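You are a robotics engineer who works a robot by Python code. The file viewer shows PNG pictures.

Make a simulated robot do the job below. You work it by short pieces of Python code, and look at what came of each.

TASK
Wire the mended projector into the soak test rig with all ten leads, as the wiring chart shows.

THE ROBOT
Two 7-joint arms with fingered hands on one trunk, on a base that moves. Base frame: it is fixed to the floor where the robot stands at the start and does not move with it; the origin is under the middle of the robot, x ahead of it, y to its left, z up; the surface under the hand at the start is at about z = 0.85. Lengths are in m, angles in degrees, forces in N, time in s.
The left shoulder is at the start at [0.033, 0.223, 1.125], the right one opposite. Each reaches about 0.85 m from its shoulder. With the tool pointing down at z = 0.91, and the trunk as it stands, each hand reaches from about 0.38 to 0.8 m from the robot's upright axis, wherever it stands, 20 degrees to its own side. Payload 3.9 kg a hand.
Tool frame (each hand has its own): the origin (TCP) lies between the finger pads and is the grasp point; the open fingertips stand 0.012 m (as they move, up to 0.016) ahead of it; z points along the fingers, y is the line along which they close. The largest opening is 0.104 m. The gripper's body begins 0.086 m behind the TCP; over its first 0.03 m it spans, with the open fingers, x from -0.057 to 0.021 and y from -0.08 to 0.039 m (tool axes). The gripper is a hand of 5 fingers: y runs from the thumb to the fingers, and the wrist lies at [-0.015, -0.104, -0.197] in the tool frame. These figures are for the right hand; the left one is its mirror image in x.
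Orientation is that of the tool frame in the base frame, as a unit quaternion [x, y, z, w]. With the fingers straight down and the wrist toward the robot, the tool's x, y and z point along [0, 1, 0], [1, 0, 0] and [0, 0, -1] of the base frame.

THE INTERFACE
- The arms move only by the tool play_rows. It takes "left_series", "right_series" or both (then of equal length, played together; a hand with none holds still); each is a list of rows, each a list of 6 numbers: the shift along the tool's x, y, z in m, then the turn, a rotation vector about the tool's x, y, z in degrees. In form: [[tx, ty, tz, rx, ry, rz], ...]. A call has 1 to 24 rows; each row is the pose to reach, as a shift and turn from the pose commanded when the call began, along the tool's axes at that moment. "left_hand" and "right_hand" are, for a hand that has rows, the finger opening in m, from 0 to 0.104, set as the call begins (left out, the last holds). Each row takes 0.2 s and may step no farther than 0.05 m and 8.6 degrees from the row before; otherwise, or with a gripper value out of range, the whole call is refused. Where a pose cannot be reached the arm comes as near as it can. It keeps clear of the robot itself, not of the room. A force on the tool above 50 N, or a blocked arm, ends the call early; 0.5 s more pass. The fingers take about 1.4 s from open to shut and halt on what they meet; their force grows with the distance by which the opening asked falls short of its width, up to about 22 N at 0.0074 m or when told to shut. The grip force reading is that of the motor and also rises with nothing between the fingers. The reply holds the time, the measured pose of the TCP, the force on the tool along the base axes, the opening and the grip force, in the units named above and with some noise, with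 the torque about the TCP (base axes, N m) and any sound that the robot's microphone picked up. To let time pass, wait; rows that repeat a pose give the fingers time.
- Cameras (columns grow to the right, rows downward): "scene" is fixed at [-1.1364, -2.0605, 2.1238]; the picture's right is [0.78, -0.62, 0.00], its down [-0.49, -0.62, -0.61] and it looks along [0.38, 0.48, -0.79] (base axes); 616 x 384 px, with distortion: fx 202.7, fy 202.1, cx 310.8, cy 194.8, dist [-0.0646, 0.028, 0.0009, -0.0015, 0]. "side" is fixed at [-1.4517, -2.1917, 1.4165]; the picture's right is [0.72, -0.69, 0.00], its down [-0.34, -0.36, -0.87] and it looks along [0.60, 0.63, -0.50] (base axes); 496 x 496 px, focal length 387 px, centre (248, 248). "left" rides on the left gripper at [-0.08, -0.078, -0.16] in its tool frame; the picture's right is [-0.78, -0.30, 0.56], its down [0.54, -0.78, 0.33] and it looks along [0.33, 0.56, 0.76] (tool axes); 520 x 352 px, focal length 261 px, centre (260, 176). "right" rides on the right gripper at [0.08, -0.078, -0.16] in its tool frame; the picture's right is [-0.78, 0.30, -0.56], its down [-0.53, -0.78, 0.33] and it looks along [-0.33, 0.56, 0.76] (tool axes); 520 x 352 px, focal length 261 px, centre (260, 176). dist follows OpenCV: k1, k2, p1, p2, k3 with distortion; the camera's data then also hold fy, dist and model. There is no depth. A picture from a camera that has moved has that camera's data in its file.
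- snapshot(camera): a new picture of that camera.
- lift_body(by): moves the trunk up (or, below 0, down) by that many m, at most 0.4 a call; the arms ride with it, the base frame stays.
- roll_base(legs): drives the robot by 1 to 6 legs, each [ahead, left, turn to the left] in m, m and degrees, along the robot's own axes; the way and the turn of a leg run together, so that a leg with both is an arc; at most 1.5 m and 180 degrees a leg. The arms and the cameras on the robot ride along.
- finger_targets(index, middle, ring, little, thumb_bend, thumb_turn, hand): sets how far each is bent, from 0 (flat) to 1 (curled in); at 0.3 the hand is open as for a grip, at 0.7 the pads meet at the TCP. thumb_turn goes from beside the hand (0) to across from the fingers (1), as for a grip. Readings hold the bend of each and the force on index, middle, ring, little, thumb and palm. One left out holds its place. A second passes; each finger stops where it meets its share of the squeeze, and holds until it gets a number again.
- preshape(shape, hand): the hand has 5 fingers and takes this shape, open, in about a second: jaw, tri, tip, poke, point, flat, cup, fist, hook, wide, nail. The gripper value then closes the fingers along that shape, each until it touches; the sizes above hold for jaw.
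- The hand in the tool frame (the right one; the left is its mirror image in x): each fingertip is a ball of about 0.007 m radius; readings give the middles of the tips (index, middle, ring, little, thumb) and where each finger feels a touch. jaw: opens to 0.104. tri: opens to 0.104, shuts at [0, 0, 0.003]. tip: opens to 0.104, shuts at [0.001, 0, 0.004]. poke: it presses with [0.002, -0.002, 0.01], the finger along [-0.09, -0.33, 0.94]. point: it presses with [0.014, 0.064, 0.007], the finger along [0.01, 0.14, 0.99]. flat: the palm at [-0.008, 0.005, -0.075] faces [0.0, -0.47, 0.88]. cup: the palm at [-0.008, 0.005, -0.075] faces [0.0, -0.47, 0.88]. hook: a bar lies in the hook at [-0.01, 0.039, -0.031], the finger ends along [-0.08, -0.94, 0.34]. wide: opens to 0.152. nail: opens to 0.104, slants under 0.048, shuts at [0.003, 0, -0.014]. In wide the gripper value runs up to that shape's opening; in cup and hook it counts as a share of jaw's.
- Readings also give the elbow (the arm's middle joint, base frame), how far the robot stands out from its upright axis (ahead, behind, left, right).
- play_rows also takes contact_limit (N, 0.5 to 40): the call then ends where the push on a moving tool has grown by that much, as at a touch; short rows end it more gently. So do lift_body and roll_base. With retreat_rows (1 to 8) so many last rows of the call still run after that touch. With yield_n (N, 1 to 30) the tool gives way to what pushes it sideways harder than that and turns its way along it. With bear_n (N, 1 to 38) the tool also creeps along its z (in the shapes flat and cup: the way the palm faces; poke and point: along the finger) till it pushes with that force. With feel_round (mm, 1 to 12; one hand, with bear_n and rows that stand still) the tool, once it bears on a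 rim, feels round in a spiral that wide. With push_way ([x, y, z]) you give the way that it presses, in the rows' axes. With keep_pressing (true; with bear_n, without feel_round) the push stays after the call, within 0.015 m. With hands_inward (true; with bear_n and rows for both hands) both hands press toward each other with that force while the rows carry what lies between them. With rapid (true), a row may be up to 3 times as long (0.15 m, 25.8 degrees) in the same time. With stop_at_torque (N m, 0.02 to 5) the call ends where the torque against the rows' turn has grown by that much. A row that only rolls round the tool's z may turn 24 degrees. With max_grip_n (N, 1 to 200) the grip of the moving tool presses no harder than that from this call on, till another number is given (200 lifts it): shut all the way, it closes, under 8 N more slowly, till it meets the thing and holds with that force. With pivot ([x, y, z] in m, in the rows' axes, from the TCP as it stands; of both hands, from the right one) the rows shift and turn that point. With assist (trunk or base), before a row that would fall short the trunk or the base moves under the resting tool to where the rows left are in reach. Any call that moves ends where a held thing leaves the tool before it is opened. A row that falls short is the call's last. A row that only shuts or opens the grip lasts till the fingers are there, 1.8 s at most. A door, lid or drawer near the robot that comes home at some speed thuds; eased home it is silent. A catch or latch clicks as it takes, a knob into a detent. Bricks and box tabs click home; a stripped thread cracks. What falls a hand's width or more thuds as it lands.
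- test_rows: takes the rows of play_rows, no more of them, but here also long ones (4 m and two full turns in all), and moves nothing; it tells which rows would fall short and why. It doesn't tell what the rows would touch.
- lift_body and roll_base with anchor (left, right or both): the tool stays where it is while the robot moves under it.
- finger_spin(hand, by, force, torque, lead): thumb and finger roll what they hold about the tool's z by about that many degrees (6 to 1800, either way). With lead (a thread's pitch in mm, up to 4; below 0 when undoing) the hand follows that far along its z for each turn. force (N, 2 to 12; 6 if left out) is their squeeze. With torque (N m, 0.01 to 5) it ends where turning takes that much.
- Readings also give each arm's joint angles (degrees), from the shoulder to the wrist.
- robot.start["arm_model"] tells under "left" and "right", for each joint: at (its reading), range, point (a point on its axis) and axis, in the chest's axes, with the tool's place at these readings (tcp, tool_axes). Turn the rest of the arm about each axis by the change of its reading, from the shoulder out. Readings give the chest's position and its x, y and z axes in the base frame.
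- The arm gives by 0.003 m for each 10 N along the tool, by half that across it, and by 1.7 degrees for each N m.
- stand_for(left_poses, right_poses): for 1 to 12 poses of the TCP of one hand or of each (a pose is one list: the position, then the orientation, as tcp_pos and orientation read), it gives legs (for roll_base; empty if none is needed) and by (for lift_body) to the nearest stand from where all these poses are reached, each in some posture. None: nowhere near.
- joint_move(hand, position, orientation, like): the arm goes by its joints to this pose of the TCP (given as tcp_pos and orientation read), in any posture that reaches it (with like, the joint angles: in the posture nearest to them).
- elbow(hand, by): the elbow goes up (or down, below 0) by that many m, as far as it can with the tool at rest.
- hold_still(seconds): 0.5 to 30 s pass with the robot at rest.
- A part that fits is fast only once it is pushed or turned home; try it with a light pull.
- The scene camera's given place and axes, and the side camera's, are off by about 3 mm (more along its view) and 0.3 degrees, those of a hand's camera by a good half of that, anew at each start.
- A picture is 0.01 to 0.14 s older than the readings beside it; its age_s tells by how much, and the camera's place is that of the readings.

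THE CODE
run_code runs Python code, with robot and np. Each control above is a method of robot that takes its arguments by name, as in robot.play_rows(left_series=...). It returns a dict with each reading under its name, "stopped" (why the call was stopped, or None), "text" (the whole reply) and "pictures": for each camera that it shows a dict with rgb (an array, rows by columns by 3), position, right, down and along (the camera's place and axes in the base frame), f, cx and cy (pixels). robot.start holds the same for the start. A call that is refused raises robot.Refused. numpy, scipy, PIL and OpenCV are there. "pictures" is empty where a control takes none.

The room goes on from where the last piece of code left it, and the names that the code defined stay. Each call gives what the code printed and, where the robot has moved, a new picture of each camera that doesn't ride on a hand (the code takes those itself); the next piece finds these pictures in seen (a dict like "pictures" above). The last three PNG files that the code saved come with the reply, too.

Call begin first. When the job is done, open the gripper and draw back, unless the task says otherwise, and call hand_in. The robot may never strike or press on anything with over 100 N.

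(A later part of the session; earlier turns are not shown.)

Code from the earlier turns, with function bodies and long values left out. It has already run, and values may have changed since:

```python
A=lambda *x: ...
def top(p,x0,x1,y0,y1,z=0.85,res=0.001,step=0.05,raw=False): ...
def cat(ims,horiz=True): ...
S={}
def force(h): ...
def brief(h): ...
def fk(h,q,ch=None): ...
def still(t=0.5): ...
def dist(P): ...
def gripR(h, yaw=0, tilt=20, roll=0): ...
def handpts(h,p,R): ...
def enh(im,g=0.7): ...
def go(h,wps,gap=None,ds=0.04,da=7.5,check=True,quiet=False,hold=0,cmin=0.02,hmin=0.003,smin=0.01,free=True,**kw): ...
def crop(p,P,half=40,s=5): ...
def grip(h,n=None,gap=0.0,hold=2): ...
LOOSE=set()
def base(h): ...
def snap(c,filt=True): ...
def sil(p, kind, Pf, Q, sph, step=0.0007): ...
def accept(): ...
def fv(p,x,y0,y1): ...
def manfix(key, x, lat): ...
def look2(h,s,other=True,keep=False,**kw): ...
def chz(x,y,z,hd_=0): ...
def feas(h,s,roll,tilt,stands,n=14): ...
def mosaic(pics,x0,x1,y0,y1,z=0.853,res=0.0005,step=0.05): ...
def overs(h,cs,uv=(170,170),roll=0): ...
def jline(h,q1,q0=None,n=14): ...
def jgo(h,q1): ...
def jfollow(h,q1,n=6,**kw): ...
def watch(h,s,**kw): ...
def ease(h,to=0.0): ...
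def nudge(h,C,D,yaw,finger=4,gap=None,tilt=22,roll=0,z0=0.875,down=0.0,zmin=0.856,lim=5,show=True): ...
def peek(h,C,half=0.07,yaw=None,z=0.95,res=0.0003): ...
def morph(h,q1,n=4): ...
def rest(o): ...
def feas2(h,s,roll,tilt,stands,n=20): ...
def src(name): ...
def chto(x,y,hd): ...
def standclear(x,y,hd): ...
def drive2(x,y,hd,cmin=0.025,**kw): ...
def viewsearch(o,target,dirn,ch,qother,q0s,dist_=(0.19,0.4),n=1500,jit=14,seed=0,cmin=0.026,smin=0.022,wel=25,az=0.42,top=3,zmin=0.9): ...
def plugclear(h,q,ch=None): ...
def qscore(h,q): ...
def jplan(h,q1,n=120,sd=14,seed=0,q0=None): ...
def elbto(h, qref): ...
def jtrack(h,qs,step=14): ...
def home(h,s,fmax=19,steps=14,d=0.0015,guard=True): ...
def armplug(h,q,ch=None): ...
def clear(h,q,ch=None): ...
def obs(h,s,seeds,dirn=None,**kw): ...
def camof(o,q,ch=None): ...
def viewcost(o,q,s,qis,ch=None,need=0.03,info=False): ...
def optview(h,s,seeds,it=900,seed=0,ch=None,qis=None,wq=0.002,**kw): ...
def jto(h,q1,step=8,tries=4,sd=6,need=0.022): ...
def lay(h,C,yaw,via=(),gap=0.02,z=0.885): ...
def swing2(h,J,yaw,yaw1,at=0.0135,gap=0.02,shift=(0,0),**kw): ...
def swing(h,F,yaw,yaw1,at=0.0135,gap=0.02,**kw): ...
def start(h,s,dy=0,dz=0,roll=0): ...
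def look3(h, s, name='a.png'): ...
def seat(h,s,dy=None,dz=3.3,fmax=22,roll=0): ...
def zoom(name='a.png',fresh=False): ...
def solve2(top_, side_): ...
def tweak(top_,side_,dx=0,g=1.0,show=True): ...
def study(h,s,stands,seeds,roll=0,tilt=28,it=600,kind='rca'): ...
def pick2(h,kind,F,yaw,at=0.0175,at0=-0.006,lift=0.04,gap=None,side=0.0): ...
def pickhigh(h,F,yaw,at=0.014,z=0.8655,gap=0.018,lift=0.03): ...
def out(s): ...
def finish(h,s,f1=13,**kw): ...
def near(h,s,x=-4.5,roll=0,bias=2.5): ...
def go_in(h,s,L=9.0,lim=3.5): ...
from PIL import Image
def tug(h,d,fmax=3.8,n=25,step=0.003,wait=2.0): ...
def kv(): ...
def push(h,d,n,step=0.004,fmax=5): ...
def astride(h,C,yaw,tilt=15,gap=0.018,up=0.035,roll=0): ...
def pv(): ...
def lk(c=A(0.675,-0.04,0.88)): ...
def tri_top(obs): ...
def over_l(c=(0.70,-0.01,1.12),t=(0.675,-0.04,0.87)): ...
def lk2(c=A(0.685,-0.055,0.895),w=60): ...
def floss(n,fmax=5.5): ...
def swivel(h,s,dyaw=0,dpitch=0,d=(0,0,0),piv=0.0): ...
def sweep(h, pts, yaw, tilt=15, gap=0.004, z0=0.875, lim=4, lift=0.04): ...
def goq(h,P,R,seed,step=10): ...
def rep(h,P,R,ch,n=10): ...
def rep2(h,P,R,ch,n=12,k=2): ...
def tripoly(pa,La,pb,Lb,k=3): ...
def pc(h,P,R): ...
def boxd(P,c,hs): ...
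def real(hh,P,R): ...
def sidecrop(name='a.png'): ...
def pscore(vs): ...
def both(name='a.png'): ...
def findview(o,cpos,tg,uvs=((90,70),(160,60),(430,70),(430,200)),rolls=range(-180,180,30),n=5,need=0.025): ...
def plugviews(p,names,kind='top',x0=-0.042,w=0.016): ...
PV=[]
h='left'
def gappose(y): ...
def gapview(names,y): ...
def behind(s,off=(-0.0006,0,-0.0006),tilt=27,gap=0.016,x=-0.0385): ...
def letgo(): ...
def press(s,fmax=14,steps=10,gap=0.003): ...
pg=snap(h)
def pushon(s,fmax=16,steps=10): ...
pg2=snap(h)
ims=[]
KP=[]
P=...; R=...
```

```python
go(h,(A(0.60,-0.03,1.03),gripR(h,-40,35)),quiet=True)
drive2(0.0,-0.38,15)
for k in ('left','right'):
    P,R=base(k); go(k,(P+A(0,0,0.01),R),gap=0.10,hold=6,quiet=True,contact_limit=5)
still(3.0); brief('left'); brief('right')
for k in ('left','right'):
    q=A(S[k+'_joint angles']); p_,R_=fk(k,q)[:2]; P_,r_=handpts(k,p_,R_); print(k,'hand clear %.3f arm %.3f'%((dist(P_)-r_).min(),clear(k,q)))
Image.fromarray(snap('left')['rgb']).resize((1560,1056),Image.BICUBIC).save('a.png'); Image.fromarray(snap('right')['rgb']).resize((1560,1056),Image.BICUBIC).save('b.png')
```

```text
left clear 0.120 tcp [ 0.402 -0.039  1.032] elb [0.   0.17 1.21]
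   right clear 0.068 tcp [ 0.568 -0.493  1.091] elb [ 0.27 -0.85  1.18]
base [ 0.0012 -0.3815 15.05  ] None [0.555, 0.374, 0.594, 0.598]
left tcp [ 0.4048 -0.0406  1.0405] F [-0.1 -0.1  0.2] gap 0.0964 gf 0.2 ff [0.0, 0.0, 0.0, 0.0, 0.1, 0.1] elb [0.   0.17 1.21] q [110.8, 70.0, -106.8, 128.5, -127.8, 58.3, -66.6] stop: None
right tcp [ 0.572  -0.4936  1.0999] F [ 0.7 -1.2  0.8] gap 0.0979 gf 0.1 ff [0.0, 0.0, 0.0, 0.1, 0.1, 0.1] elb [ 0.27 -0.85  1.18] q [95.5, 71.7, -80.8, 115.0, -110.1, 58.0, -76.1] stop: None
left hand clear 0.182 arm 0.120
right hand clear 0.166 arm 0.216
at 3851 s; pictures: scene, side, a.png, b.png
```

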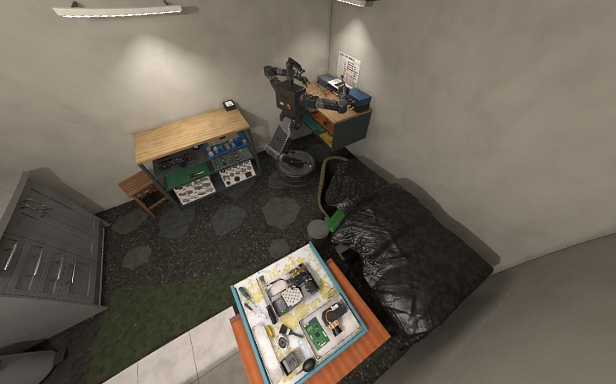

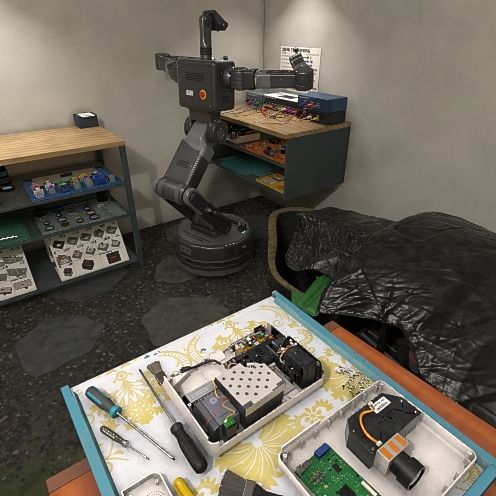

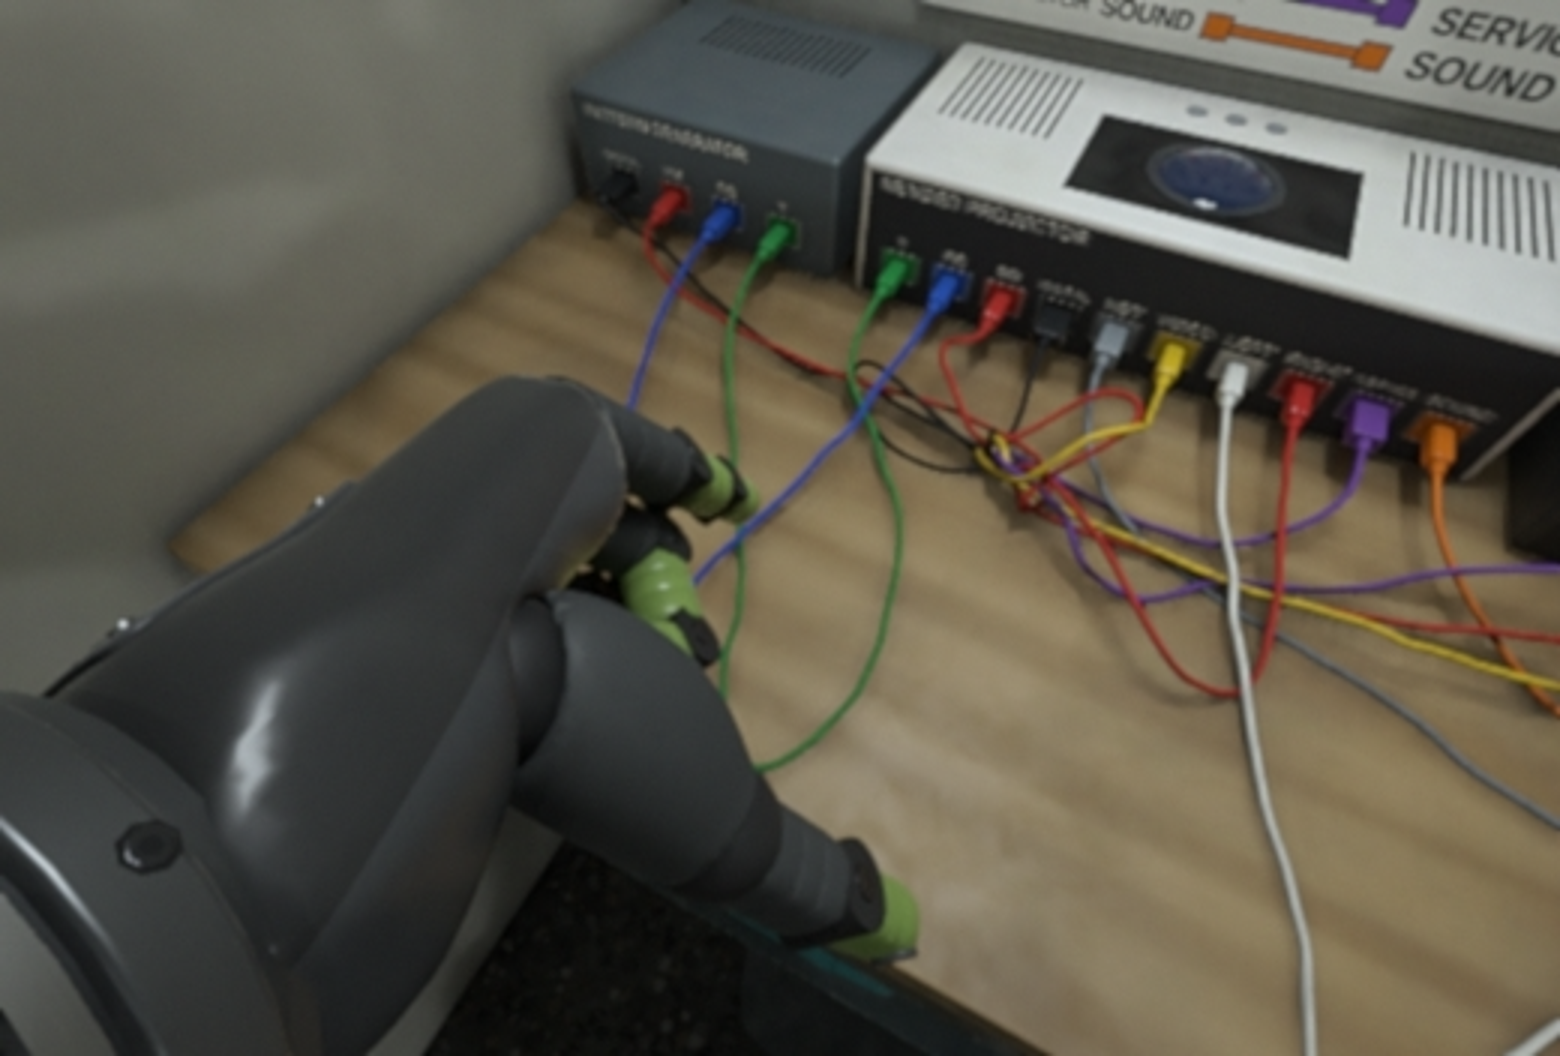

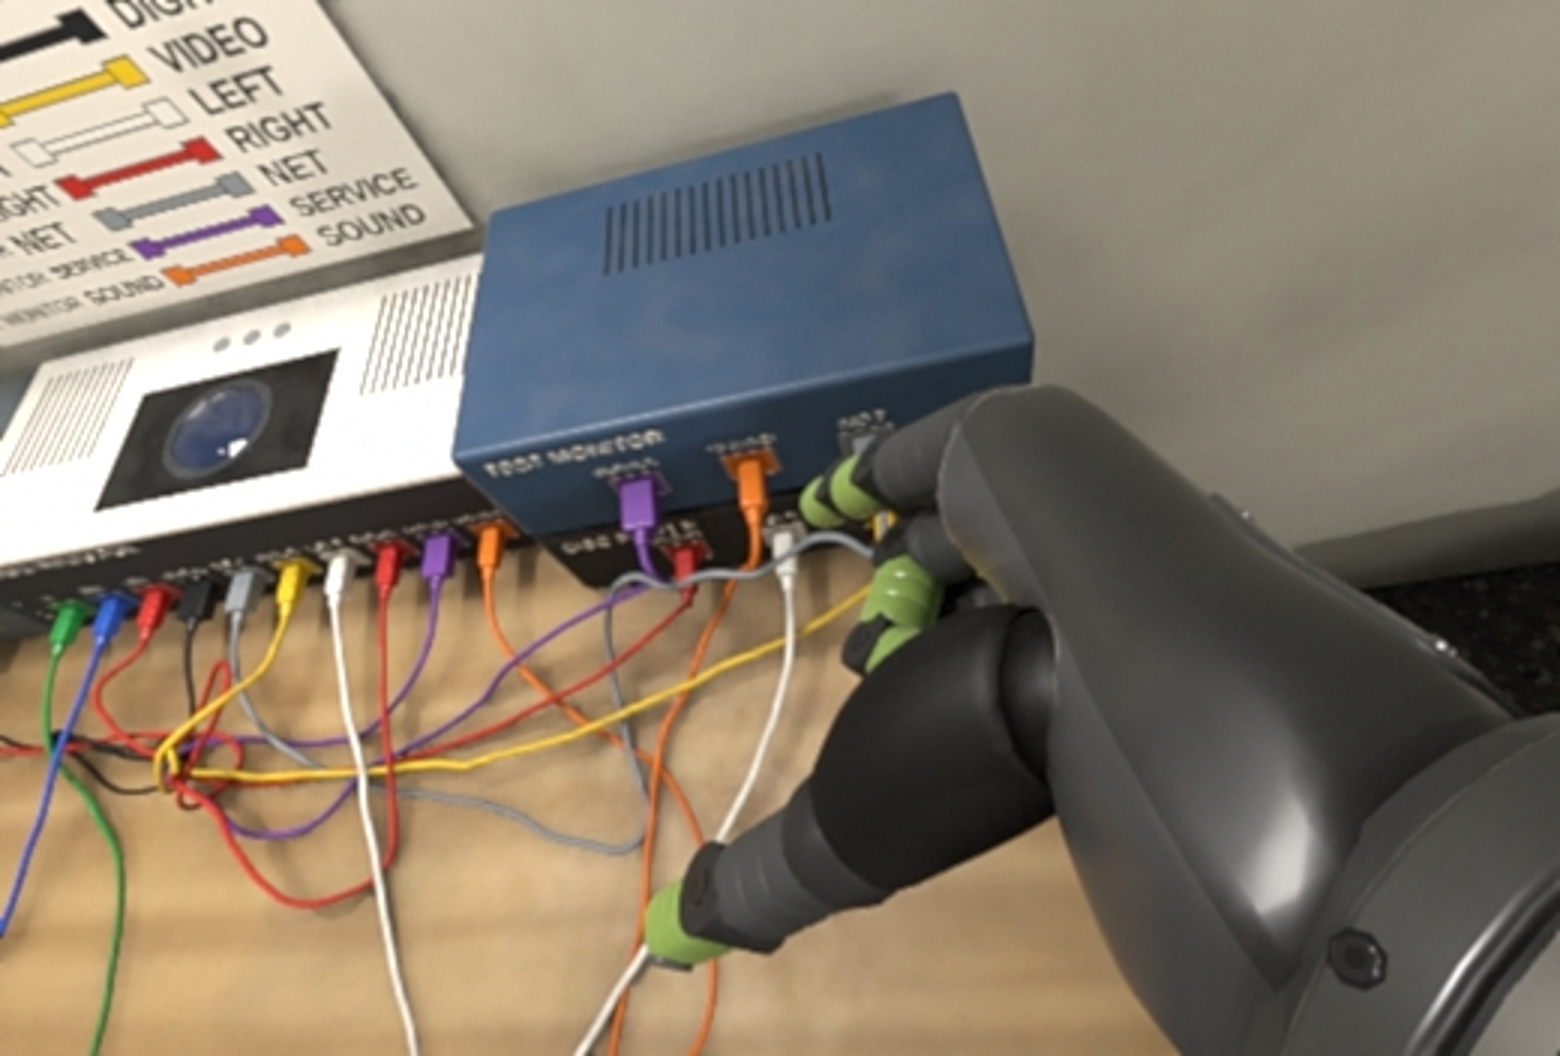

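Request:
hand_in()

```text
Handed in.
```

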